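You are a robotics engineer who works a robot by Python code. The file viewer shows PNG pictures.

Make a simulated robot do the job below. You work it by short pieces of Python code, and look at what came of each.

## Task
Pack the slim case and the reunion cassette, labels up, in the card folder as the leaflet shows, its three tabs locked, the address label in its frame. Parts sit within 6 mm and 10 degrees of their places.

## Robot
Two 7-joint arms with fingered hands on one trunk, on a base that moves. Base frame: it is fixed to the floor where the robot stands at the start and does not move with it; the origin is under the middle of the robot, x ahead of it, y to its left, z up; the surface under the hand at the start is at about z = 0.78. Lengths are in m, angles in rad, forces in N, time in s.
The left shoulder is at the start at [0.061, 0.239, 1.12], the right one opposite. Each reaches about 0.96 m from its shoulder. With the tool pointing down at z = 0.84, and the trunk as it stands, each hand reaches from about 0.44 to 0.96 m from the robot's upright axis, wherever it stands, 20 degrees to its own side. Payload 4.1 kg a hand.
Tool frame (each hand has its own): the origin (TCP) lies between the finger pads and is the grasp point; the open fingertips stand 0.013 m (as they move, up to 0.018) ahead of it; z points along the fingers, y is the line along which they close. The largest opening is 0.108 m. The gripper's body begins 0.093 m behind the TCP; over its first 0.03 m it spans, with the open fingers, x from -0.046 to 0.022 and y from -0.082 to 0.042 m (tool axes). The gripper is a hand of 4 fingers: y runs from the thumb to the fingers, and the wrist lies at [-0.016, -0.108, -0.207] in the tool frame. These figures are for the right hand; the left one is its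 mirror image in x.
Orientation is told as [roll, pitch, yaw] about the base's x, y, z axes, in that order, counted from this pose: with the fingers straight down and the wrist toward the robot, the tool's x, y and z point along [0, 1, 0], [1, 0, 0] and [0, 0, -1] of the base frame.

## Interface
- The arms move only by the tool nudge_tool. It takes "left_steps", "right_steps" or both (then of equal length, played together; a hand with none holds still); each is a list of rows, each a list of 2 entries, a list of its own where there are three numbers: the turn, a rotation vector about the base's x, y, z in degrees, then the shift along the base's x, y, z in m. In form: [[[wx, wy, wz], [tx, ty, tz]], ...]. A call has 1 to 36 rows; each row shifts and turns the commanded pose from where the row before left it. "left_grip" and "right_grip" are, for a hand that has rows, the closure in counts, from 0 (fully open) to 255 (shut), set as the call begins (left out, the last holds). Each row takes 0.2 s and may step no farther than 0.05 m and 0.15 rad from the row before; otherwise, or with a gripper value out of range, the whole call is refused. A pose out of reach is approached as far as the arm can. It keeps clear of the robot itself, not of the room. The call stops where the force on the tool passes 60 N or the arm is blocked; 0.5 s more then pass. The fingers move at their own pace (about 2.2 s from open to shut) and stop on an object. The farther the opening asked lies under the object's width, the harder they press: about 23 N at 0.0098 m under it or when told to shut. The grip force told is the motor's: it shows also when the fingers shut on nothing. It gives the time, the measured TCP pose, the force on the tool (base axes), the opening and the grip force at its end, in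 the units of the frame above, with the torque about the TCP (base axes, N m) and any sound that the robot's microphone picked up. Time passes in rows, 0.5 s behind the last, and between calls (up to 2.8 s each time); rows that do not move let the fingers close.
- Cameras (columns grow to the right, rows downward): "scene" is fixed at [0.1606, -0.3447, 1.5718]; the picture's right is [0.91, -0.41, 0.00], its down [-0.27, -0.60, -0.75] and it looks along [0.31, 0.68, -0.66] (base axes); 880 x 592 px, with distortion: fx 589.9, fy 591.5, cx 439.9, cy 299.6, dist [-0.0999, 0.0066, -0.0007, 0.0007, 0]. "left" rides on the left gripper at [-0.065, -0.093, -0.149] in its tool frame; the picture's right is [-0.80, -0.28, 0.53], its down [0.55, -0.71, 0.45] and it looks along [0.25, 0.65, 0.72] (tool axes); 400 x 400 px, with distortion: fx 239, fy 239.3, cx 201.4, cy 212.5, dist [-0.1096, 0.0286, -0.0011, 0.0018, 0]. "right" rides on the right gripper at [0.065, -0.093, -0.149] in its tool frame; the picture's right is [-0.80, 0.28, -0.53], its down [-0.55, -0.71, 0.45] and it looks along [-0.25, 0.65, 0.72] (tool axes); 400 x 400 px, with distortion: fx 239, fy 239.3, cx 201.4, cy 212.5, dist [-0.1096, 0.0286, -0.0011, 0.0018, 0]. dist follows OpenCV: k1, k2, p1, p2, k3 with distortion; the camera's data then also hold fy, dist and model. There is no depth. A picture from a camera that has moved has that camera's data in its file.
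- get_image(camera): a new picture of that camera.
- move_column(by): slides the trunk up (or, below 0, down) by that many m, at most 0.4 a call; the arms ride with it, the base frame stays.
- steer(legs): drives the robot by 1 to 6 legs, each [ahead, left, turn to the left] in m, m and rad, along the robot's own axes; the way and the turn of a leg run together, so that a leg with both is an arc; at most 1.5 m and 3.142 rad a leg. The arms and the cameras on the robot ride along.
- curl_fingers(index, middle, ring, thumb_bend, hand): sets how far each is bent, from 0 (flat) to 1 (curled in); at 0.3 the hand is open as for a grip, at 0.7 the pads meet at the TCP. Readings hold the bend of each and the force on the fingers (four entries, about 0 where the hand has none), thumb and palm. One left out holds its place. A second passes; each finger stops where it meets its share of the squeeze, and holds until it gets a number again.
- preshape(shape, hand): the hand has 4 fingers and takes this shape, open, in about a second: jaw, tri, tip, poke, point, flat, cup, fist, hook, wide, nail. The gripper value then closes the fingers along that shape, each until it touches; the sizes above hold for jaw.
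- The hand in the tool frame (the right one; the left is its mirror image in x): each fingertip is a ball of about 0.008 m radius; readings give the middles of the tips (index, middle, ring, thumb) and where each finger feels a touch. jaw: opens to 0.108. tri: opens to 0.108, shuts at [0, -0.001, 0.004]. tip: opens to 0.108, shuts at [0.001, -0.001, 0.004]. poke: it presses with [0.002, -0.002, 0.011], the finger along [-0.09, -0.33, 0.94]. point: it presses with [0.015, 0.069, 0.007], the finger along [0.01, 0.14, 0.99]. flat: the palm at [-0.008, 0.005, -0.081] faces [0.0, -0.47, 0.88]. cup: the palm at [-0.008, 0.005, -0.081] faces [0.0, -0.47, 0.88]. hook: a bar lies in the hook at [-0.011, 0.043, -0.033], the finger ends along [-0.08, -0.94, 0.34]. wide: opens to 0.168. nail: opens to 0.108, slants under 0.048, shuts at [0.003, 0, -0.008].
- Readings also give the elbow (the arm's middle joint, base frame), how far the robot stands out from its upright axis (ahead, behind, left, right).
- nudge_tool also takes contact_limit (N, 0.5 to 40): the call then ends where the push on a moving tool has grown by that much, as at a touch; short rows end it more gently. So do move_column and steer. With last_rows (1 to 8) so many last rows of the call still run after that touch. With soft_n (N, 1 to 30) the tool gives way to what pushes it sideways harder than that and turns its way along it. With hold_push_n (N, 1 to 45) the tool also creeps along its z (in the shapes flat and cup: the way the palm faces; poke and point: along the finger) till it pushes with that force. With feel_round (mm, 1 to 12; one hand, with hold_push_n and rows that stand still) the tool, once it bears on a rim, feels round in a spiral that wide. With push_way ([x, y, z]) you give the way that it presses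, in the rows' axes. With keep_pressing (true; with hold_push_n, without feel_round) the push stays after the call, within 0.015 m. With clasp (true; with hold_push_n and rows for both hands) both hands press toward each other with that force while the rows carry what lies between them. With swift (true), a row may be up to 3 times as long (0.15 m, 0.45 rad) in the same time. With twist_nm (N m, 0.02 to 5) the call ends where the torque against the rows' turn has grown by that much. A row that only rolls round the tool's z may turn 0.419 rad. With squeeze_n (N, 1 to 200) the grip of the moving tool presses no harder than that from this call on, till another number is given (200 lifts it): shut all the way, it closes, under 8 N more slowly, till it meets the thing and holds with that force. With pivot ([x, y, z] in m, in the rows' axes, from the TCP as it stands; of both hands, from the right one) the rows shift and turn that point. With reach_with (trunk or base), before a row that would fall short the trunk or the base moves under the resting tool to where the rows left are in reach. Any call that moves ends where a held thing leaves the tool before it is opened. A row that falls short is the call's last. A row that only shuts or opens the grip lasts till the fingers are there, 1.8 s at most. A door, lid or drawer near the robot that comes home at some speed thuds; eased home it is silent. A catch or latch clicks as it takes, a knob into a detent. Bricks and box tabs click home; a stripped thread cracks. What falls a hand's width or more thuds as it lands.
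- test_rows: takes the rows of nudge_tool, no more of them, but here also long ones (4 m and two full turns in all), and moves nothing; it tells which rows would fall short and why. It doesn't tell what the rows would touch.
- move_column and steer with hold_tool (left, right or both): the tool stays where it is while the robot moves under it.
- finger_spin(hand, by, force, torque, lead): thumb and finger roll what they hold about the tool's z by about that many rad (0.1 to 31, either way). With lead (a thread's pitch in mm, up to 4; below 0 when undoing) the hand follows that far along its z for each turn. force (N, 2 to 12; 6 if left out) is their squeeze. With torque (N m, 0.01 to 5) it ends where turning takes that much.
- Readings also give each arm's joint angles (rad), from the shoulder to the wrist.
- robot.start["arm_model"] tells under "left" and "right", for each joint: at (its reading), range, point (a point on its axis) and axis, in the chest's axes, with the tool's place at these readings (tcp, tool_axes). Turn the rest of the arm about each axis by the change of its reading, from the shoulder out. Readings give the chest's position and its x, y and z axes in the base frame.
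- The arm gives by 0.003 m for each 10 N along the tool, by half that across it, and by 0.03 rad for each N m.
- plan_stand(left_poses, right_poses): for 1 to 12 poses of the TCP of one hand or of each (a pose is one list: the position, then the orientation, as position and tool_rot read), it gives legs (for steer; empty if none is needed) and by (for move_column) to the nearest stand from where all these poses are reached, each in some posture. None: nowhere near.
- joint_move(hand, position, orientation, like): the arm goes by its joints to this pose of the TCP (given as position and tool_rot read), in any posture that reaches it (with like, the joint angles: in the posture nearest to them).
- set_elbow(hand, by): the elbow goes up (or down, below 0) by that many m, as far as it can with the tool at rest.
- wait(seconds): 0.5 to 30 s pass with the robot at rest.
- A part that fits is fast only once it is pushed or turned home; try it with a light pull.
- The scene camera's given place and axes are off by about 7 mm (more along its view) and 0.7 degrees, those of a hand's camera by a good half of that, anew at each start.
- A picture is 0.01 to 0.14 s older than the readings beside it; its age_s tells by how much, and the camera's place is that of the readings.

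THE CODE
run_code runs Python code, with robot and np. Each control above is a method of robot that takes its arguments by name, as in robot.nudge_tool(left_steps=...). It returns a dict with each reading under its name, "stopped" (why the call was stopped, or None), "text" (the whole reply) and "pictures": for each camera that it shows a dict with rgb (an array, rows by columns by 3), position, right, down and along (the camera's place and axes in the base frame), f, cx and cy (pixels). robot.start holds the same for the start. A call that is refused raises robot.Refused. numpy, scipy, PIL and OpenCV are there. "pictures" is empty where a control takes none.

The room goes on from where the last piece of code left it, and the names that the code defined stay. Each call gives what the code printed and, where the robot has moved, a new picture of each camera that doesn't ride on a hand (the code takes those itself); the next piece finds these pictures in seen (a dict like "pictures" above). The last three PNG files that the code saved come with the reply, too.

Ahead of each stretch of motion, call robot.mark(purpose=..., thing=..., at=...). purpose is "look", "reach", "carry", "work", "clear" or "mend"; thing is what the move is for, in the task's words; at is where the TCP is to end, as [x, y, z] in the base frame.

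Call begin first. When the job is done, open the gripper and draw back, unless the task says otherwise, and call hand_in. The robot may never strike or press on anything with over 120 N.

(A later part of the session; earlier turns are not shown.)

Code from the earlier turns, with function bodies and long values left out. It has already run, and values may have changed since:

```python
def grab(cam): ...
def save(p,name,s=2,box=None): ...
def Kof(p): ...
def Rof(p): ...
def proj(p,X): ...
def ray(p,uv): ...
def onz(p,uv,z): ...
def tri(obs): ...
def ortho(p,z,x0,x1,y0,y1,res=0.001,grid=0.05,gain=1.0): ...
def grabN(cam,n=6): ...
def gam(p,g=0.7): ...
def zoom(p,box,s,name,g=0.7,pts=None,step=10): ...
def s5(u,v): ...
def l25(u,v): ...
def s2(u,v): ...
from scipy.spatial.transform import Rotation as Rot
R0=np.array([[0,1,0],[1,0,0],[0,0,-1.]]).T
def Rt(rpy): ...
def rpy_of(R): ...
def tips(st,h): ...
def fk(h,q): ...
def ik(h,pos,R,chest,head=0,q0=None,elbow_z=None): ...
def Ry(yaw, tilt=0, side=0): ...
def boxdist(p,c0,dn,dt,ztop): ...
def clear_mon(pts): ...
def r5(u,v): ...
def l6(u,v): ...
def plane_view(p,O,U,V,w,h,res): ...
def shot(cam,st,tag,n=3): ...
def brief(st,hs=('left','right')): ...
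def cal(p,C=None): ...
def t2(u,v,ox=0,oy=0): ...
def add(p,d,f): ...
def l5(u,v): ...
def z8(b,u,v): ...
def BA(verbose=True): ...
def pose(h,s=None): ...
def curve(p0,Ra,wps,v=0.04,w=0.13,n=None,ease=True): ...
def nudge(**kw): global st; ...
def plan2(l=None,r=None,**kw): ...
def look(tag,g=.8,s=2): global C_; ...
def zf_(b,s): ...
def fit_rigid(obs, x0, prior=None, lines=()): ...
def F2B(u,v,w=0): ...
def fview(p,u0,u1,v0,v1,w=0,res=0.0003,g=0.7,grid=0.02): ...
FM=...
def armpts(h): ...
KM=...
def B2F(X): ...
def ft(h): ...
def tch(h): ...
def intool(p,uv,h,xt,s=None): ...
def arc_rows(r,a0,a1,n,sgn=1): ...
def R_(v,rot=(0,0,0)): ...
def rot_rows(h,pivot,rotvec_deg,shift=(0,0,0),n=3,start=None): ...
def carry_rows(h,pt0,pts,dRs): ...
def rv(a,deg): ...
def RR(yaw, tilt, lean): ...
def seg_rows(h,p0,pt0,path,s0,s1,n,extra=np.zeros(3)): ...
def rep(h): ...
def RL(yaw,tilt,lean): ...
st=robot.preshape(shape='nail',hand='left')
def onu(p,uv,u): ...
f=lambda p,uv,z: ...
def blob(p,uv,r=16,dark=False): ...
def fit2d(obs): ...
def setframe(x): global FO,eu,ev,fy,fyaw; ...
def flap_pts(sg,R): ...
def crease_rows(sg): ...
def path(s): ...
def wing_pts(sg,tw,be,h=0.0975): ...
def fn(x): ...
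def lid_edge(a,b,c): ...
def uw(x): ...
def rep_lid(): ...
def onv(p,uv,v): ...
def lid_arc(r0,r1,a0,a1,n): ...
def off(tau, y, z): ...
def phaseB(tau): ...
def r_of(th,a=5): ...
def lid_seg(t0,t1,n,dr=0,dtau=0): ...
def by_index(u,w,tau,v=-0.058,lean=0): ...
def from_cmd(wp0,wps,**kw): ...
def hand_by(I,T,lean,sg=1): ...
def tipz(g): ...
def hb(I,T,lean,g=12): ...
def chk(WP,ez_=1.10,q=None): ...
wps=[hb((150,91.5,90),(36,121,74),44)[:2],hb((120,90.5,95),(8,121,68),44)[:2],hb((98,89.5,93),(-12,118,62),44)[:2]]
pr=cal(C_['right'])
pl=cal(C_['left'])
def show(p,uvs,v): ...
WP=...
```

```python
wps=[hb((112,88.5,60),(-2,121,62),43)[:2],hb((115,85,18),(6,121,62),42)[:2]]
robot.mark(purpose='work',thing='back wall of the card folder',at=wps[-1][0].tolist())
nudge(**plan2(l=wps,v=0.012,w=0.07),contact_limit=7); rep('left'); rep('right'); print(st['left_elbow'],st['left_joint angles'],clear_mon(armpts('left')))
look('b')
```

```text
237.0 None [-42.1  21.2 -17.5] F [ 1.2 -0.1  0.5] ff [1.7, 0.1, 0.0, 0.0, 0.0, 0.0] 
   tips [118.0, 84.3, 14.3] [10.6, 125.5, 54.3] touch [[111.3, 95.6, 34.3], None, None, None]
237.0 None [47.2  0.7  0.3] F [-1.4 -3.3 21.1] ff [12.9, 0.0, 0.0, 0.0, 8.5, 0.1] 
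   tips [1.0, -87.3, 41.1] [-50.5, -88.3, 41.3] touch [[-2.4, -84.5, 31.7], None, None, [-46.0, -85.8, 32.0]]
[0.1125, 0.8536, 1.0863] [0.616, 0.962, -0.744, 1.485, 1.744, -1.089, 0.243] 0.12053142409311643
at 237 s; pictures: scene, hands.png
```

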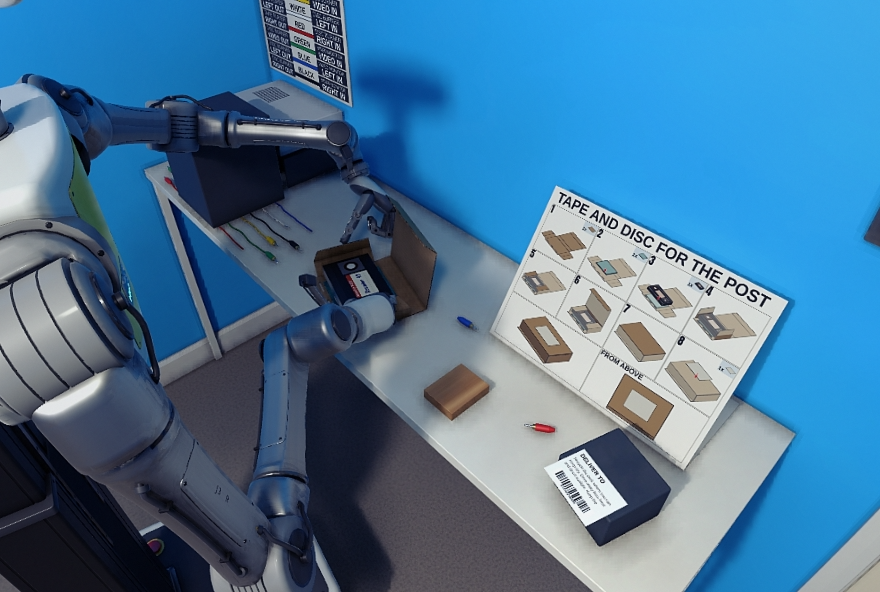

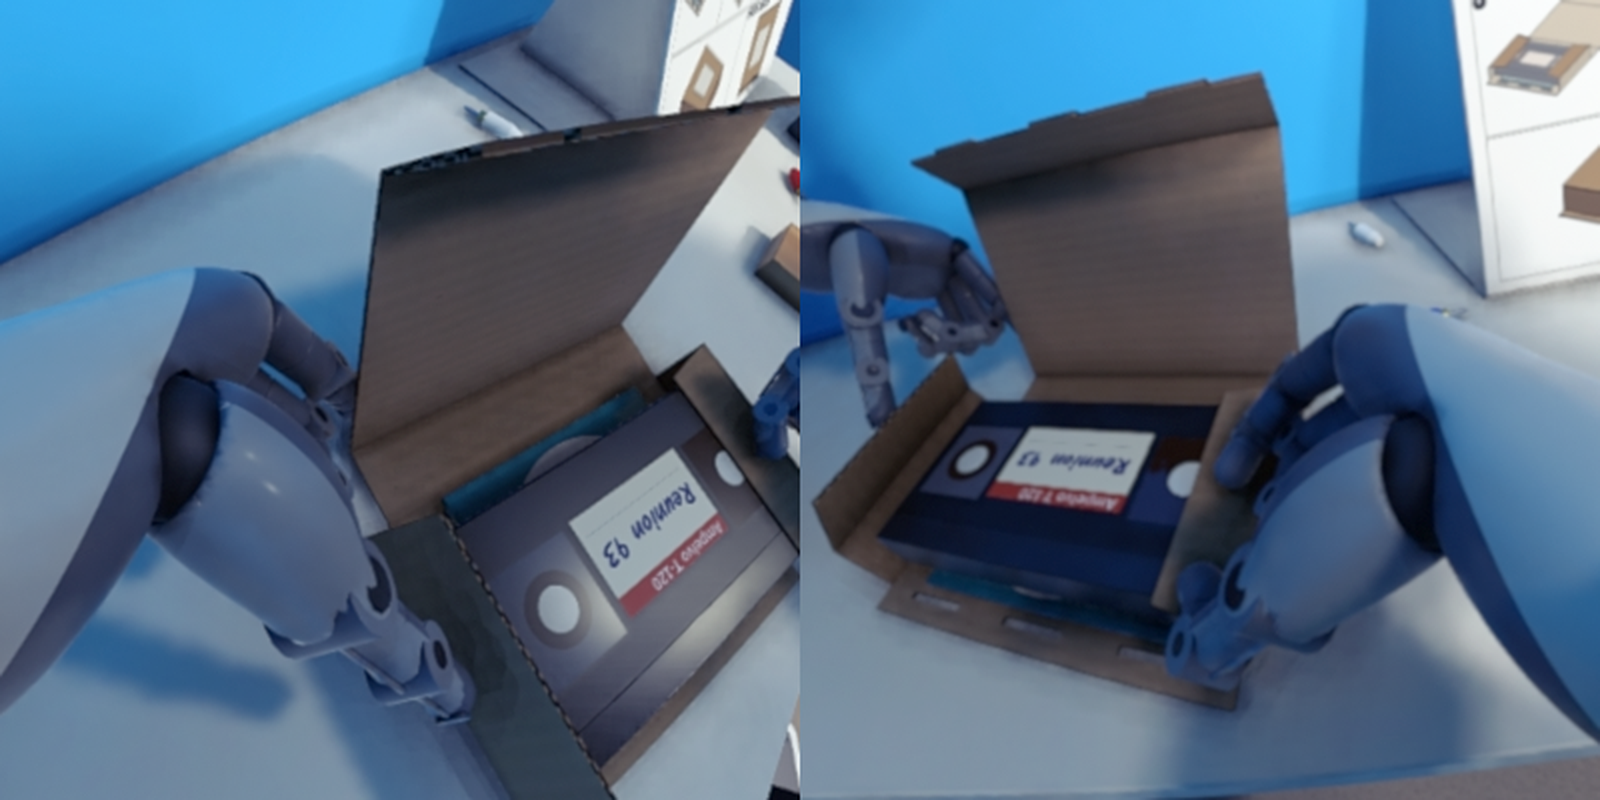

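```python
wps=[hb((108,84.5,20),(1,121,60),42)[:2],hb((95,84.5,35),(-14,118,66),42)[:2]]
robot.mark(purpose='work',thing='back wall of the card folder',at=wps[-1][0].tolist())
nudge(**plan2(l=wps,v=0.005,w=0.04),contact_limit=8); rep('left'); rep('right')
look('b')
```

```text
238.9 None [-41.7  15.2 -15.6] F [ 2.8  0.9 -1.4] ff [3.4, 0.0, 0.0, 0.1, 0.1, 0.1] 
   tips [99.8, 85.2, 35.3] [-13.7, 124.1, 62.0] touch [[93.1, 84.4, 33.1], None, None, None]
238.9 None [47.3  0.5  0.5] F [-1.2 -2.1 21.8] ff [15.1, 0.0, 0.0, 0.0, 6.3, 0.0] 
   tips [0.9, -84.7, 41.1] [-50.4, -87.3, 41.1] touch [[-2.2, -83.0, 32.3], None, None, [-46.2, -85.0, 31.6]]
at 239 s; pictures: scene, hands.png
```

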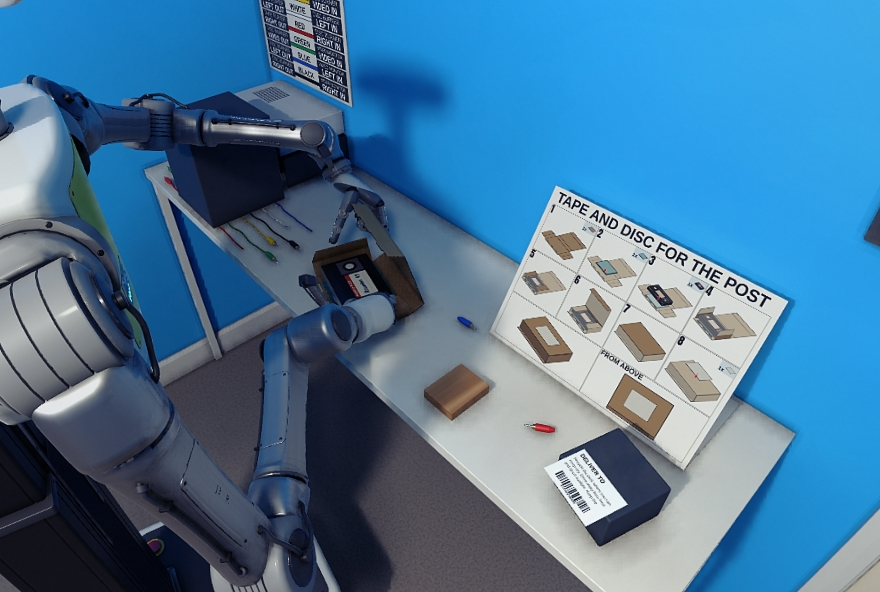

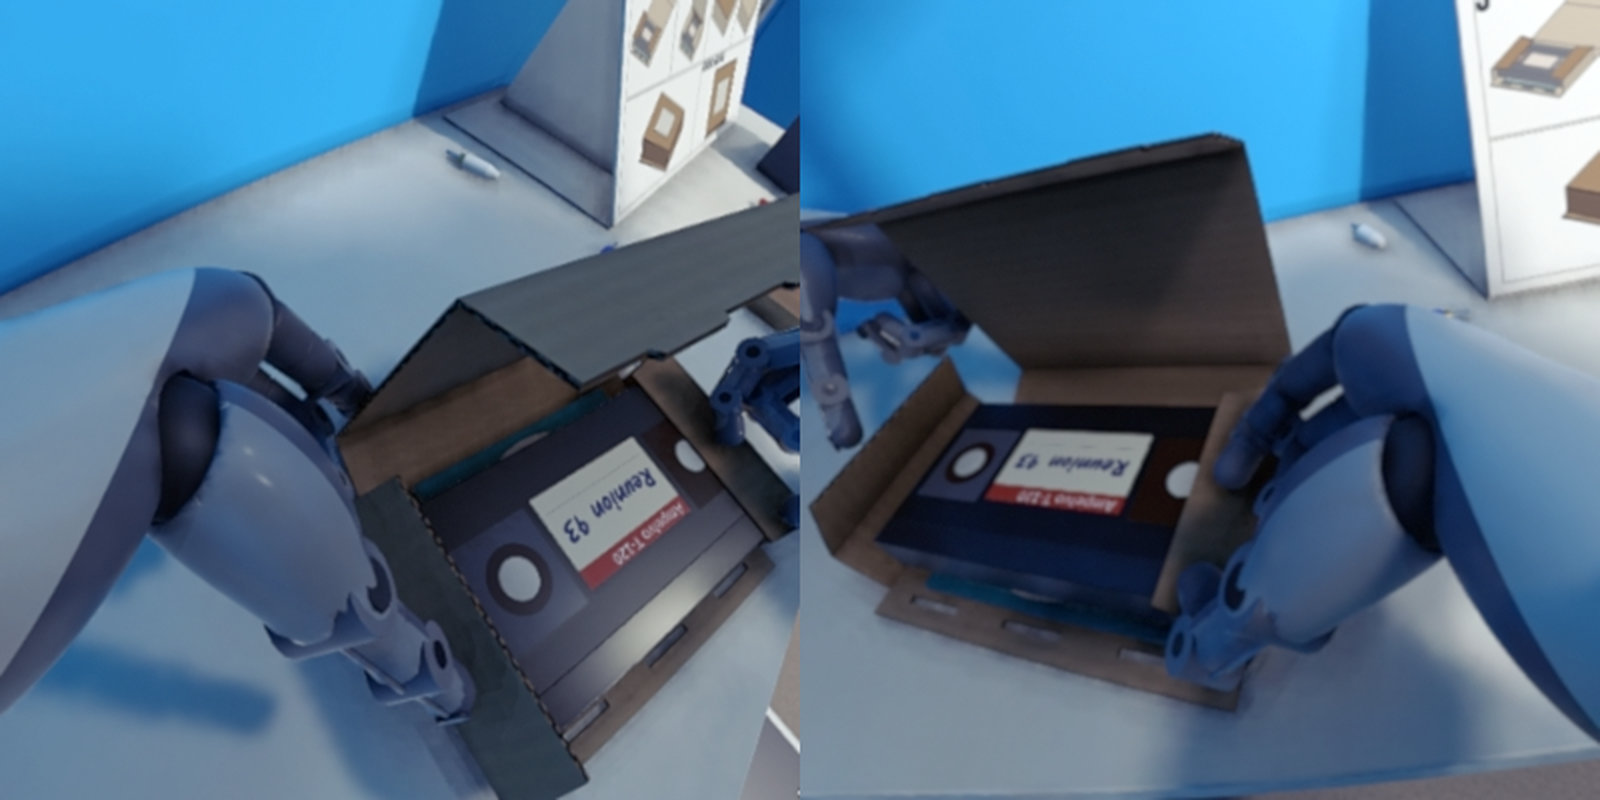

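```python
pr=cal(C_['right']); pl=cal(C_['left'])
print('R left edge',onv(pr,[((1021-800)/2,368/2),((878-800)/2,224/2)],0.098))
print('R right edge',onv(pr,[((1288-800)/2,364/2),((1243-800)/2,143/2),((1217-800)/2,133/2)],-0.098))
print('L left edge',onv(pl,[(336/2,438/2),(461/2,299/2),(581/2,389/2)],0.098))
print('L front corners',f(pl,[(773/2,566/2)],0.783), )
print(FM.keys() if isinstance(FM,dict) else FM, KM)
zoom(C_['left']['rgb'],(140,130,400,400),4,'z.png')
```

```text
R left edge [[ 94.7  98.   17. ]
 [ 60.5  98.  141.2]]
R right edge [[ 71.8 -98.   36.5]
 [ 52.8 -98.  145.8]
 [ 26.4 -98.  156.1]]
L left edge [[100.1  98.    6.1]
 [ 62.6  98.  140.4]
 [ 27.6  98.  151.6]]
L front corners [[-78.  -92.7   0. ]]
dict_keys(['frL', 'frR', 'backL', 'backR', 'fLb', 'fRb', 'fLf', 'fRf', 'wLf', 'wRf', 'lidL', 'lidR', 'sL1', 'sL2', 'sM1', 'sM2', 'sR1', 'sR2']) {'BR': (0.051, -0.093, 0), 'FR': (-0.051, -0.093, 0), 'FL': (-0.051, 0.093, 0), 'BL': (0.051, 0.093, 0), 'FRb': (-0.051, -0.093, -0.025), 'BRb': (0.051, -0.093, -0.025), 'hubR': (0.0032, -0.064, 0), 'hubL': (0.0032, 0.064, 0)}
at 239 s; pictures: z.png
```

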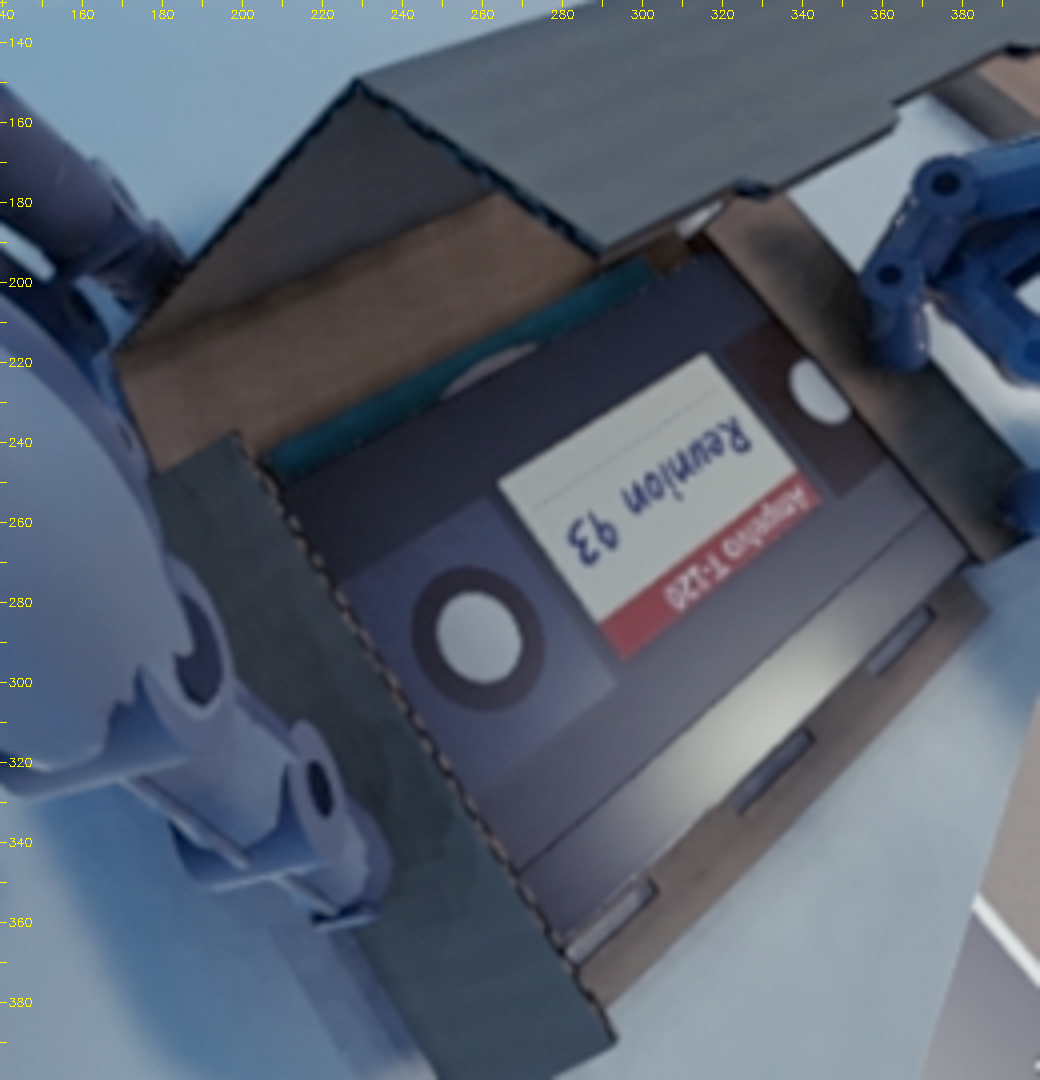

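```python
def hb2(I,T,lean,g=12):
    T=np.array(T,float); Tq=T.copy()
    for _ in range(6):
        _,R,_=hand_by(I,Tq,lean,1); ti,tt=tipz(g); P=F2B(*(np.array(I)/1000))-R@ti; Ta=B2F(P+R@tt)*1000
        Tq[1:]+=(T-Ta)[1:]; Tq[0]=Ta[0]
    return P,R,Ta.round(0)
W=[hb2((99,85,38),(-16,119,56),42),hb2((94,84,45),(-24,99,56),42),hb2((85,82,54),(-33,84,54),42)]
print([w[2] for w in W]); wps=[w[:2] for w in W]
robot.mark(purpose='work',thing='left side flap and back wall of the card folder',at=wps[-1][0].tolist())
nudge(**plan2(l=wps,v=0.005,w=0.04),contact_limit=12); rep('left'); rep('right'); print(st['left_elbow'],st['left_joint angles'],clear_mon(armpts('left')))
look('b')
```

```text
Traceback (most recent call last):
  File "code150", line 7, in <module>
    W=[hb2((99,85,38),(-16,119,56),42),hb2((94,84,45),(-24,99,56),42),hb2((85,82,54),(-33,84,54),42)]
       ~~~^^^^^^^^^^^^^^^^^^^^^^^^^^^^
  File "code150", line 5, in hb2
    Tq[1:]+=(T-Ta)[1:]; Tq[0]=Ta[0]
    ^^^^^^^^^^^^^^^^^^
ValueError: operands could not be broadcast together with shapes (2,) (0,3) (2,)
at 239 s; pictures: none, as the robot has not moved
```

```python
def hb2(I,T,lean,g=12):
    T=np.array(T,float); Tq=T.copy()
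    for _ in range(6):
        _,R,_=hand_by(I,Tq,lean,1); ti,tt=tipz(g); P=F2B(*(np.array(I)/1000))-R@ti; Ta=np.ravel(B2F(P+R@tt))*1000
        Tq[1:]+=(T-Ta)[1:]; Tq[0]=Ta[0]
    return P,R,Ta.round(0)
W=[hb2((99,85,38),(-16,119,56),42),hb2((94,84,45),(-24,99,56),42),hb2((85,82,54),(-33,84,54),42)]
print([w[2] for w in W]); wps=[w[:2] for w in W]
robot.mark(purpose='work',thing='left side flap and back wall of the card folder',at=wps[-1][0].tolist())
nudge(**plan2(l=wps,v=0.005,w=0.04),contact_limit=12); rep('left'); rep('right'); print(st['left_elbow'],st['left_joint angles'],clear_mon(armpts('left')))
look('b')
```

```text
[array([-13., 119.,  56.]), array([-23.,  99.,  56.]), array([-34.,  84.,  54.])]
241.8 None [-42.2   2.5   2.9] F [2.8 0.5 0. ] ff [1.7, 0.1, 0.1, 0.1, 0.7, 0.1] 
   tips [80.5, 81.7, 55.1] [-26.5, 84.2, 55.4] touch [[75.1, 82.5, 51.0], None, None, [-25.6, 80.5, 48.4]]
241.8 None [47.3  0.9  0.7] F [-2.3  0.2 22. ] ff [11.8, 0.0, 0.0, 0.1, 9.6, 0.0] 
   tips [0.9, -84.9, 41.3] [-50.6, -87.0, 41.0] touch [[-2.5, -82.1, 31.6], None, None, [-45.7, -84.9, 31.6]]
[-0.018, 0.8868, 1.0668] [0.202, 1.096, -0.625, 1.991, 1.145, -0.529, 0.817] 0.1100085407203848
at 242 s; pictures: scene, hands.png
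```

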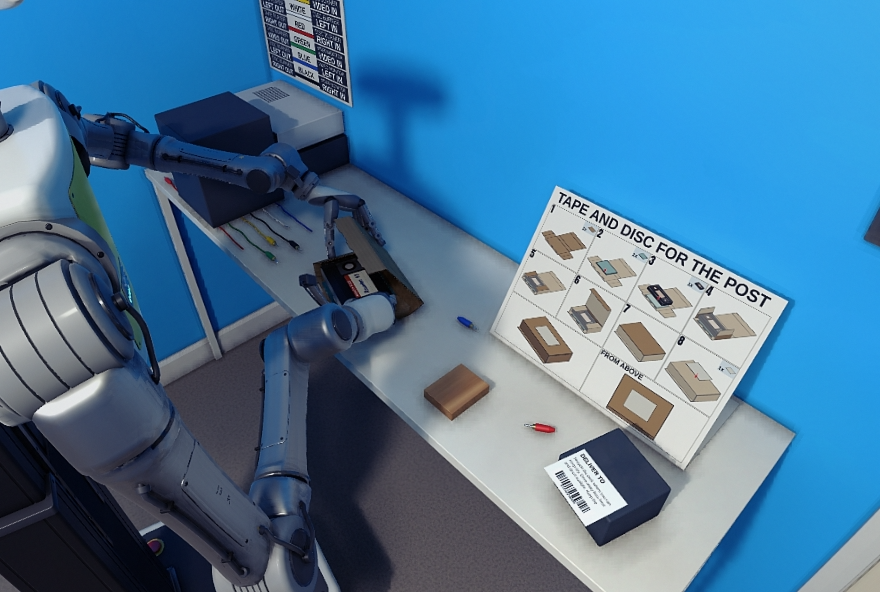

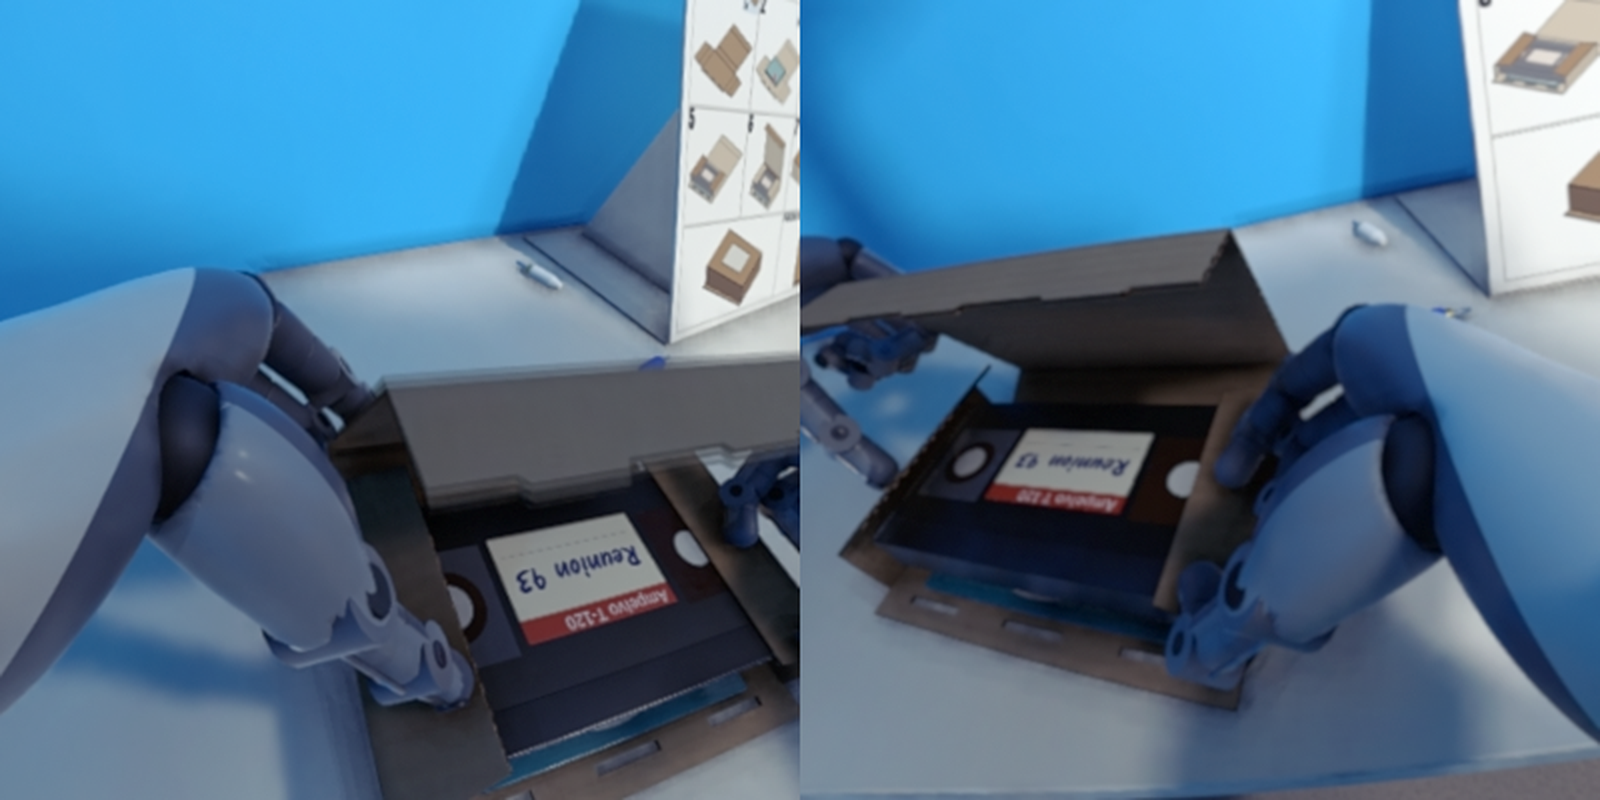

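```python
print(st['text'][:1500])
st=robot.wait(seconds=0.5); rep('left'); print(st['left_grip_width'],st['left_finger_force'],st['left_fingertips'],st['left_bend'])
look('b')
pr=cal(C_['right']); pl=cal(C_['left'])
```

```text
t: 241.8
left_position: [0.4089, 0.6367, 0.8437]
left_tool_rot: [-0.736, 0.043, 0.051]
left_contact_force: [2.8, 0.5, 0.0]
left_moment: [0.03, -0.02, 0.0]
left_grip_width: 0.0991
left_finger_force: 1.8
left_shape: nail
left_bend: [0.34, 0.97, 0.99, 0.33]
left_finger forces: [1.7, 0.1, 0.1, 0.1, 0.7, 0.1]
left_fingertips: [[-0.0005, 0.0545, 0.0049], [0.009, -0.0042, -0.0575], [0.0268, -0.0084, -0.0663], [0.0065, -0.0523, 0.0043]]
left_touch: [[0.0031, 0.0493, 0.0074], -, -, [0.0084, -0.0513, 0.012]]
left_joint angles: [0.202, 1.096, -0.625, 1.991, 1.145, -0.529, 0.817]
left_elbow: [-0.018, 0.8868, 1.0668]
right_position: [0.3613, 0.4718, 0.8181]
right_tool_rot: [0.826, 0.015, 0.013]
right_contact_force: [-2.3, 0.2, 22.0]
right_still pressing with: 22
right_moment: [-0.05, -0.05, 0.1]
right_grip_width: 0.0369
right_finger_force: 0.1
right_shape: nail
right_bend: [0.64, 0.93, 0.95, 0.3]
right_finger forces: [11.8, 0.0, 0.0, 0.1, 9.6, 0.0]
right_fingertips: [[0.0017, 0.0261, -0.0079], [-0.0081, -0.0041, -0.0501], [-0.027, -0.0082, -0.06], [-0.0009, -0.0254, -0.0091]]
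right_touch: [[-0.0036, 0.0228, 0.0007], -, -, [-0.0063, -0.0204, -0.0012]]
right_joint angles: [0.183, 0.253, -1.019, 1.916, -0.204, -0.906, 1.667]
right_elbow: [0.0919, 0.0212, 0.8791]
left joints allow a turn about the tool's z of: [0.175, -2.443]
trunk travel left (down, up): [-0.755, 0.185]
robot x, y, heading: [-0.1023, 0.3038, 0.124]
stands out: [0.612, 0.289, 0.653, 0.375]
chest position: [-0.1034, 0.3051, 1.
242.8 None [-42.4   2.4   3.1] F [2.48 1.31 1.18] ff [2.1, 0.0, 0.0, 0.0, 0.9, 0.0] 
   tips [80.3, 81.7, 55.1] [-31.8, 85.1, 56.1] touch [[73.5, 81.9, 50.3], None, None, [-30.7, 80.5, 49.2]]
0.1034 1.9 [[-0.0005, 0.0545, 0.0049], [0.0091, -0.0043, -0.0529], [0.0271, -0.0075, -0.0619], [0.0071, -0.0573, 0.003]] [0.33, 0.94, 0.96, 0.31]
at 244 s; pictures: scene, hands.png
```

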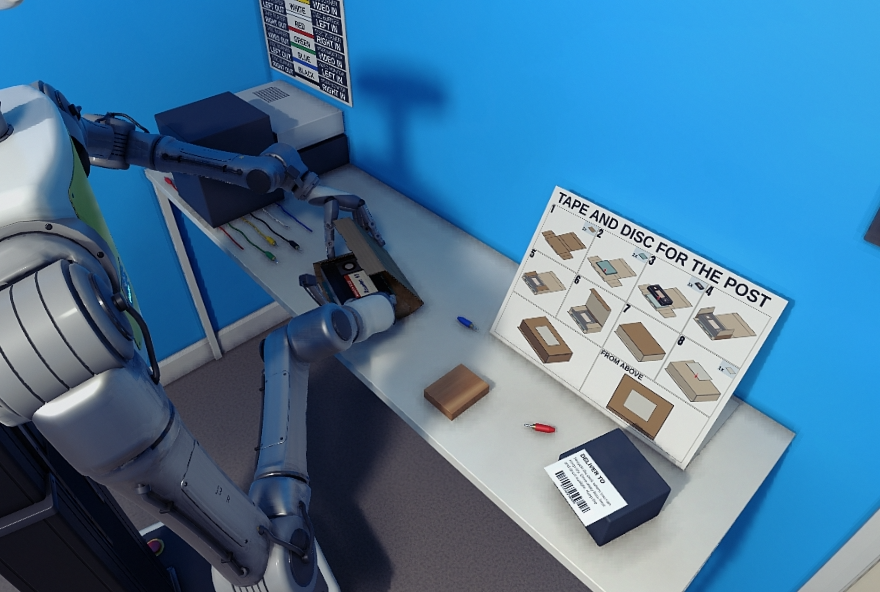

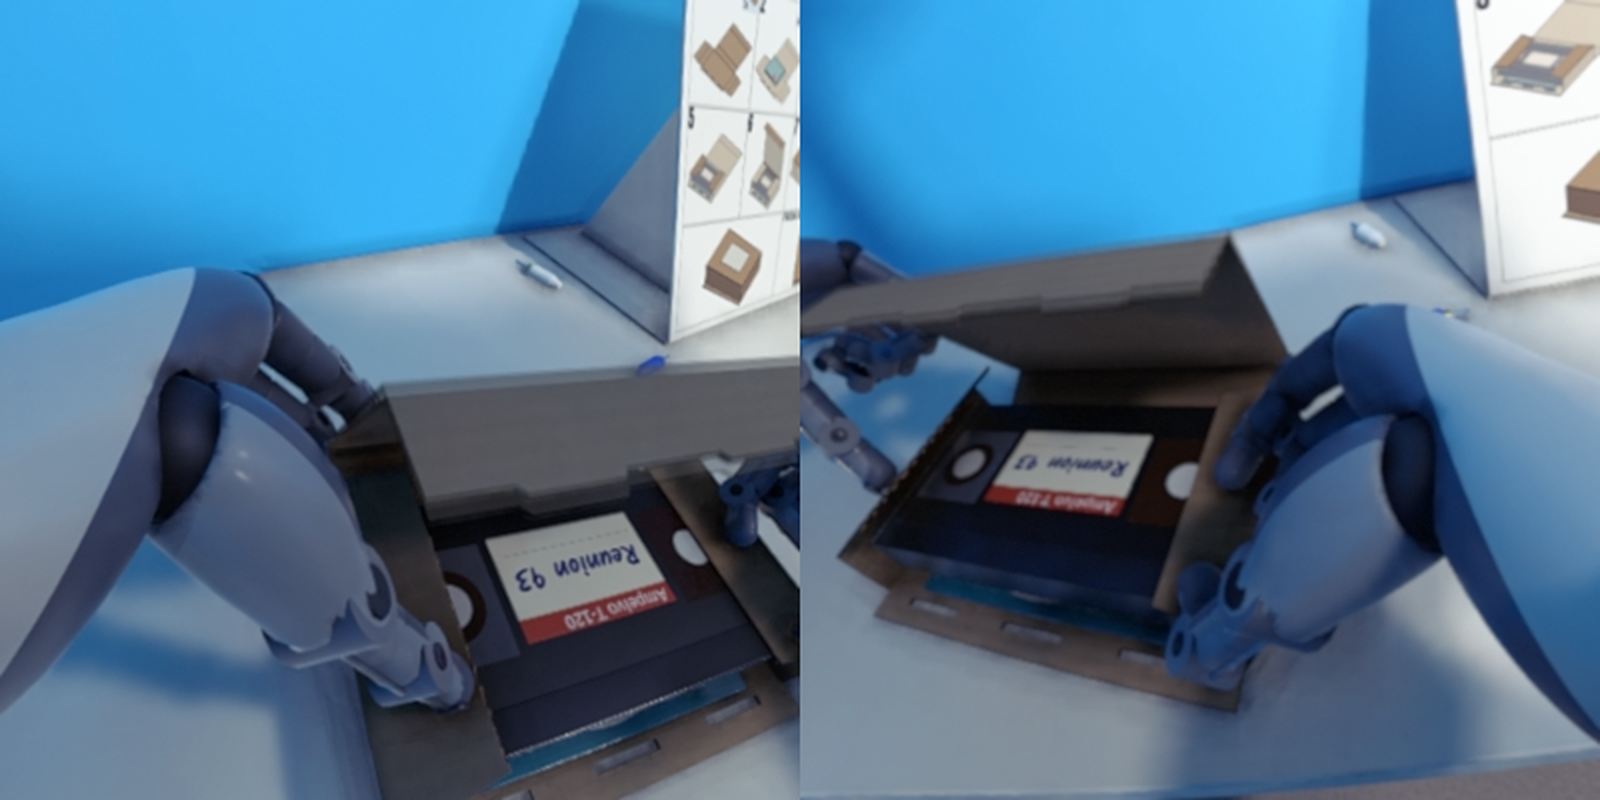

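```python
robot.mark(purpose='mend',thing='back wall of the card folder',at=list(st['left_position']))
st=robot.curl_fingers(index=0.32,hand='left'); rep('left'); print(st['left_grip_width'],st['left_fingertips'],st['left_bend'],st['left_shape'])
look('b')
pr=cal(C_['right']); pl=cal(C_['left'])
zoom(C_['right']['rgb'],(0,110,260,370),4,'z.png',g=0.55)
```

```text
244.5 None [-42.3   2.7   2.9] F [1.91 1.17 1.2 ] ff [2.0, 0.0, 0.0, 0.0, 0.9, 0.0] 
   tips [75.3, 77.7, 54.4] [-32.4, 83.4, 55.8] touch [[71.1, 78.1, 50.7], None, None, [-31.5, 79.2, 49.6]]
0.0926 [[-0.0017, 0.0502, 0.0061], [0.0087, -0.0038, -0.054], [0.0264, -0.0074, -0.0639], [0.0071, -0.0573, 0.003]] [0.37, 0.95, 0.97, 0.33] fingers
at 245 s; pictures: scene, hands.png, z.png
```

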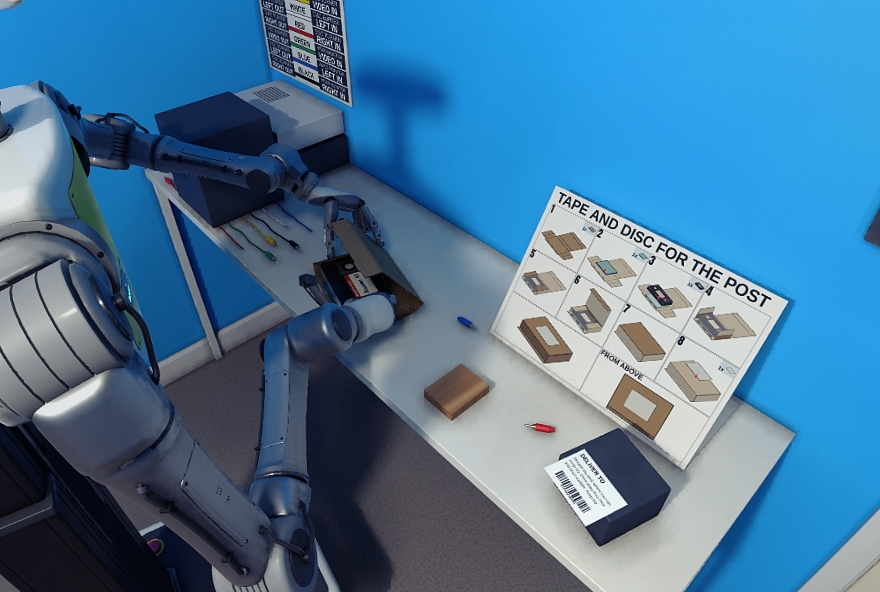

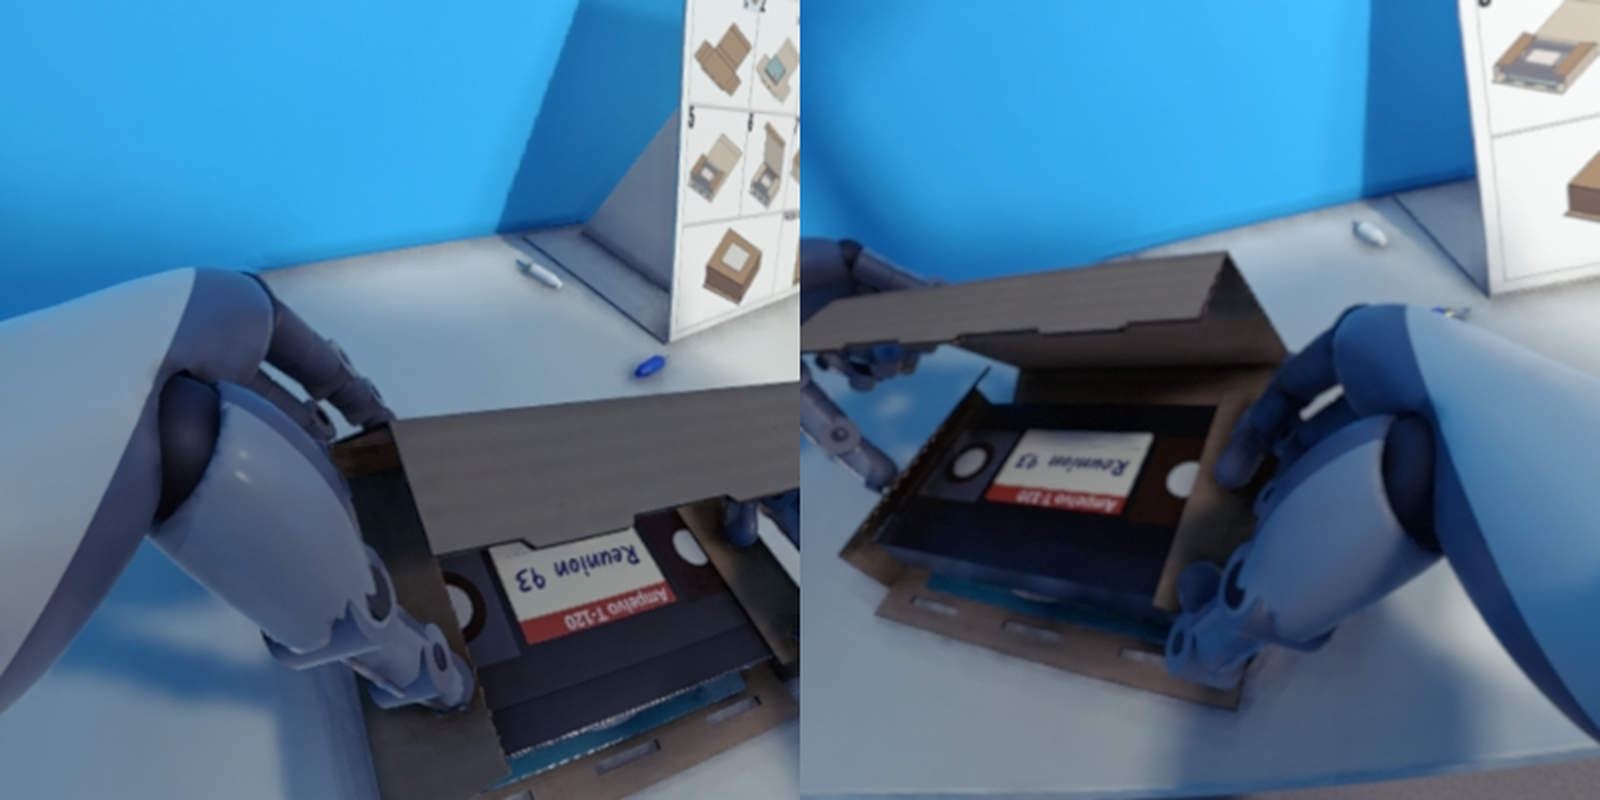

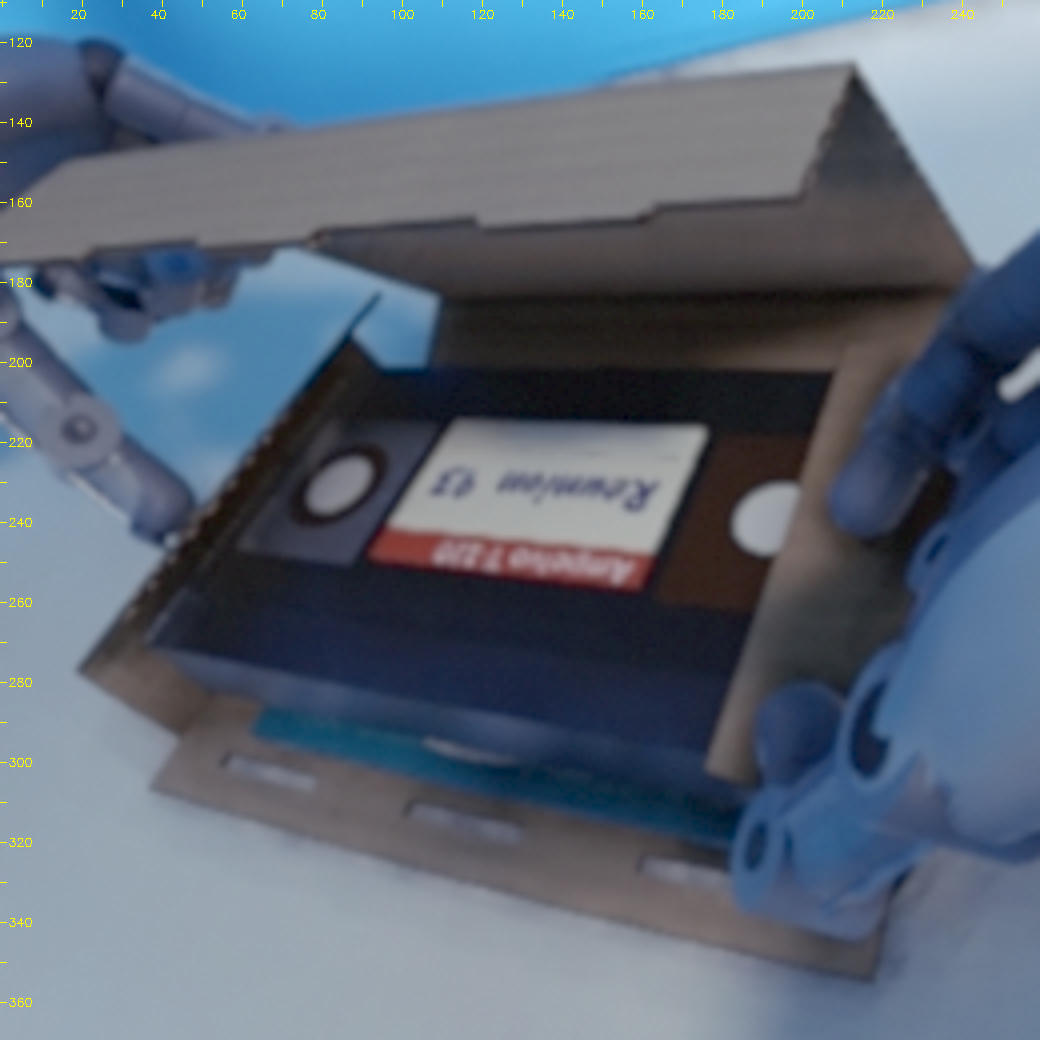

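```python
TI=np.array([-0.0017,0.0485,0.0061]); TT=np.array([0.0071,-0.0573,0.003])
def hb3(I,Tvw,lean):
    I=np.array(I,float); Tq=np.array([I[0]-100,Tvw[0],Tvw[1]],float)
    for _ in range(10):
        _,R,_=hand_by(I,Tq,lean,1); P=F2B(*(I/1000))-R@TI; Ta=np.ravel(B2F(P+R@TT))*1000
        Tq[1:]+=np.array(Tvw)-Ta[1:]; Tq[0]=Ta[0]
    return P,R,Ta.round(0)
W=[hb3((100,82,50),(85,55),42),hb3((116,86,35),(86,54),42),hb3((114.5,88,10),(86,54),42)]
print([w[2] for w in W]); wps=[w[:2] for w in W]
q=np.array(st['left_joint angles'])
for P,R in wps:
    q,e1,e2,pts=ik('left',P,R,np.array(st['chest position']),0.124,q,elbow_z=1.07); print(np.degrees(Rot.from_matrix(R@R0.T).as_euler('xyz')).round(0),q.round(2),round(e1,4),round(clear_mon(pts),3),(B2F(P+R@np.array([0.036,0.02,-0.035]))*1000).round(0))
robot.mark(purpose='mend',thing='back wall of the card folder',at=wps[-1][0].tolist())
nudge(**plan2(l=wps,v=0.010,w=0.06),contact_limit=7); rep('left'); rep('right'); print(st['left_fingertips'])
look('b')
pr=cal(C_['right']); pl=cal(C_['left'])
```

```text
[array([-6., 85., 55.]), array([12., 86., 54.]), array([18., 86., 54.])]
[-42.   5.   4.] [ 0.3   1.08 -0.69  1.91  1.18 -0.55  0.84] 0.0 0.108 [[ 69. 136.  58.]]
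[-42.  12.   6.] [ 0.39  1.04 -0.71  1.81  1.28 -0.67  0.85] 0.0 0.105 [[ 85. 139.  46.]]
[-42.  27.   8.] [ 0.5   0.99 -0.73  1.68  1.43 -0.9   0.88] 0.0 0.109 [[ 85. 141.  27.]]
248.0 stopped in row 11 (left hand): the held thing left the tool; the commanded pose is now the measured one [-42.3  24.4   7.2] F [0.9 1.7 0.3] ff [1.1, 0.0, 0.0, 0.0, 0.6, 0.0] 
   tips [119.1, 88.8, 13.3] [18.1, 86.3, 55.9] touch [[116.0, 100.8, 38.1], None, None, [18.5, 82.2, 49.6]]
248.0 stopped in row 11 (left hand): the held thing left the tool; the commanded pose is now the measured one [47.3  0.7  0.5] F [-0.7 -2.4 23. ] ff [12.8, 0.0, 0.1, 0.0, 9.1, 0.0] 
   tips [0.5, -84.7, 40.3] [-50.3, -87.2, 41.2] touch [[-3.6, -83.2, 32.4], None, None, [-45.7, -85.5, 32.5]]
[[-0.0006, 0.052, 0.0062], [0.0087, -0.0038, -0.054], [0.0264, -0.0074, -0.0639], [0.0071, -0.0573, 0.003]]
at 248 s; pictures: scene, hands.png
```

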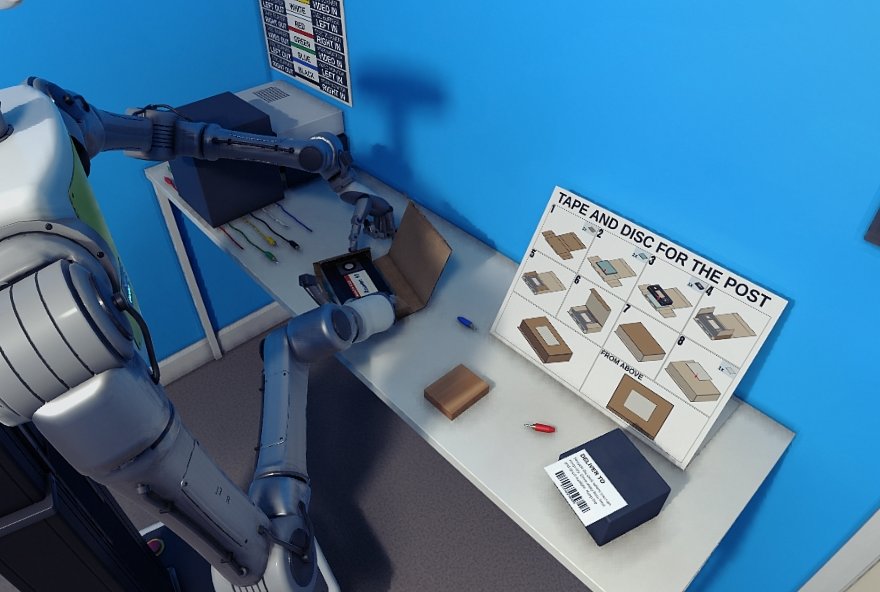

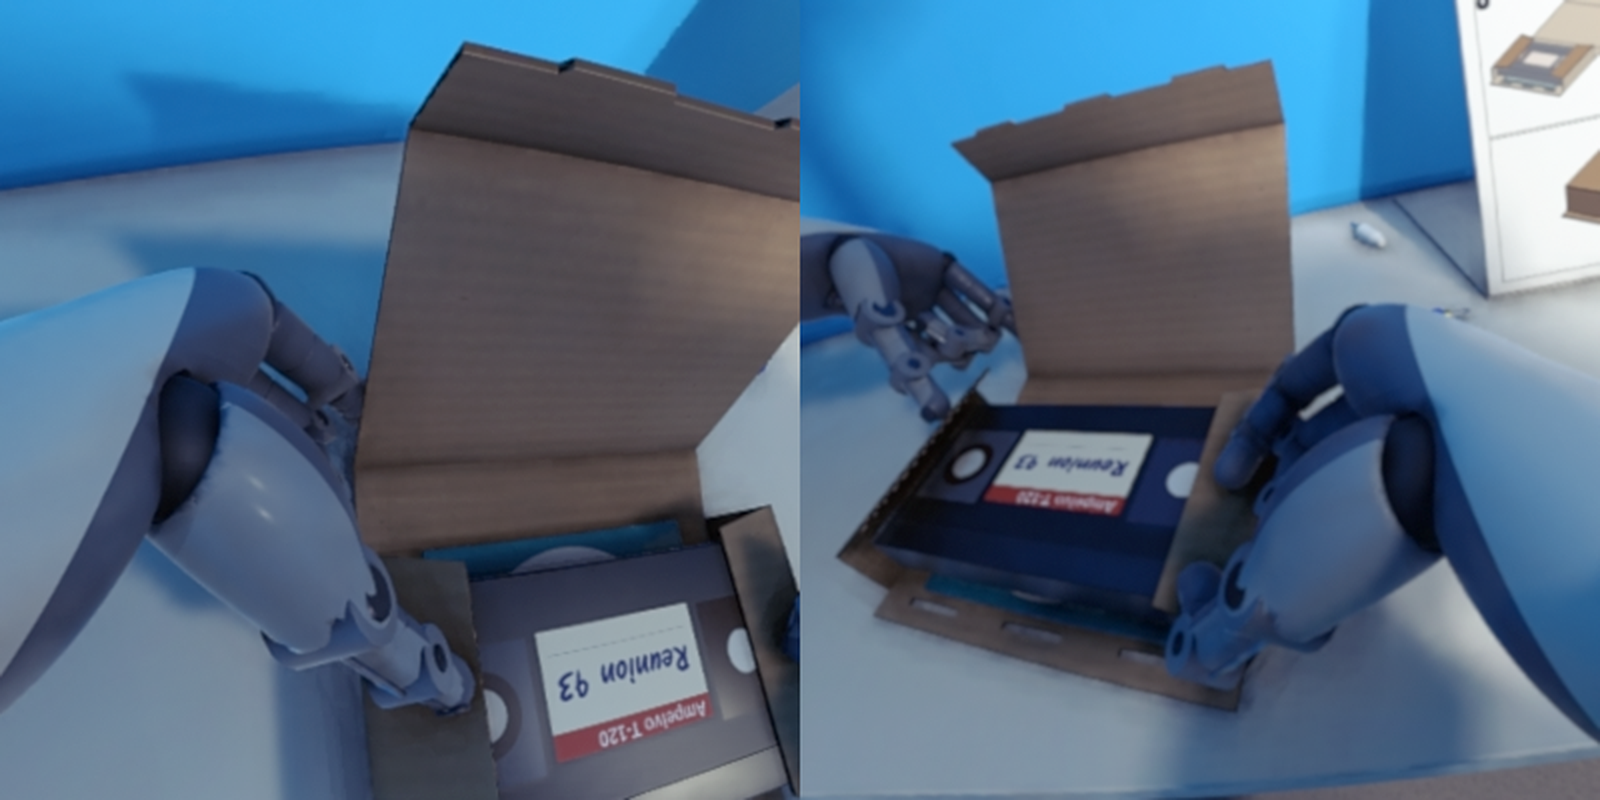

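```python
print(FM)
zoom(C_['right']['rgb'],(20,260,240,370),7,'z.png',g=0.55)
zoom(C_['left']['rgb'],(160,200,400,320),6,'z2.png',g=0.55)
print('L',onv(pl,[(357/2,467/2),(412/2,124/2)],0.100), onv(pl,[(696/2,448/2)],-0.096))
```

```text
{'frL': (-0.0785, 0.097, 0), 'frR': (-0.0785, -0.097, 0), 'backL': (0.0645, 0.097, 0), 'backR': (0.0645, -0.097, 0), 'fLb': (0.0565, 0.171, 0), 'fRb': (0.0565, -0.171, 0), 'fLf': (-0.0565, 0.171, 0), 'fRf': (-0.0565, -0.171, 0), 'wLf': (-0.0645, 0.097, 0), 'wRf': (-0.0645, -0.097, 0), 'lidL': (0.2713, 0.097, 0), 'lidR': (0.2713, -0.097, 0), 'sL1': (-0.0665, 0.078, 0), 'sL2': (-0.0665, 0.046, 0), 'sM1': (-0.0665, 0.016, 0), 'sM2': (-0.0665, -0.016, 0), 'sR1': (-0.0665, -0.046, 0), 'sR2': (-0.0665, -0.078, 0)}
L [[ 98.9 100.    4.1]
 [163.8 100.  120.3]] [[102.4 -96.    3.7]]
at 248 s; pictures: z.png, z2.png
```

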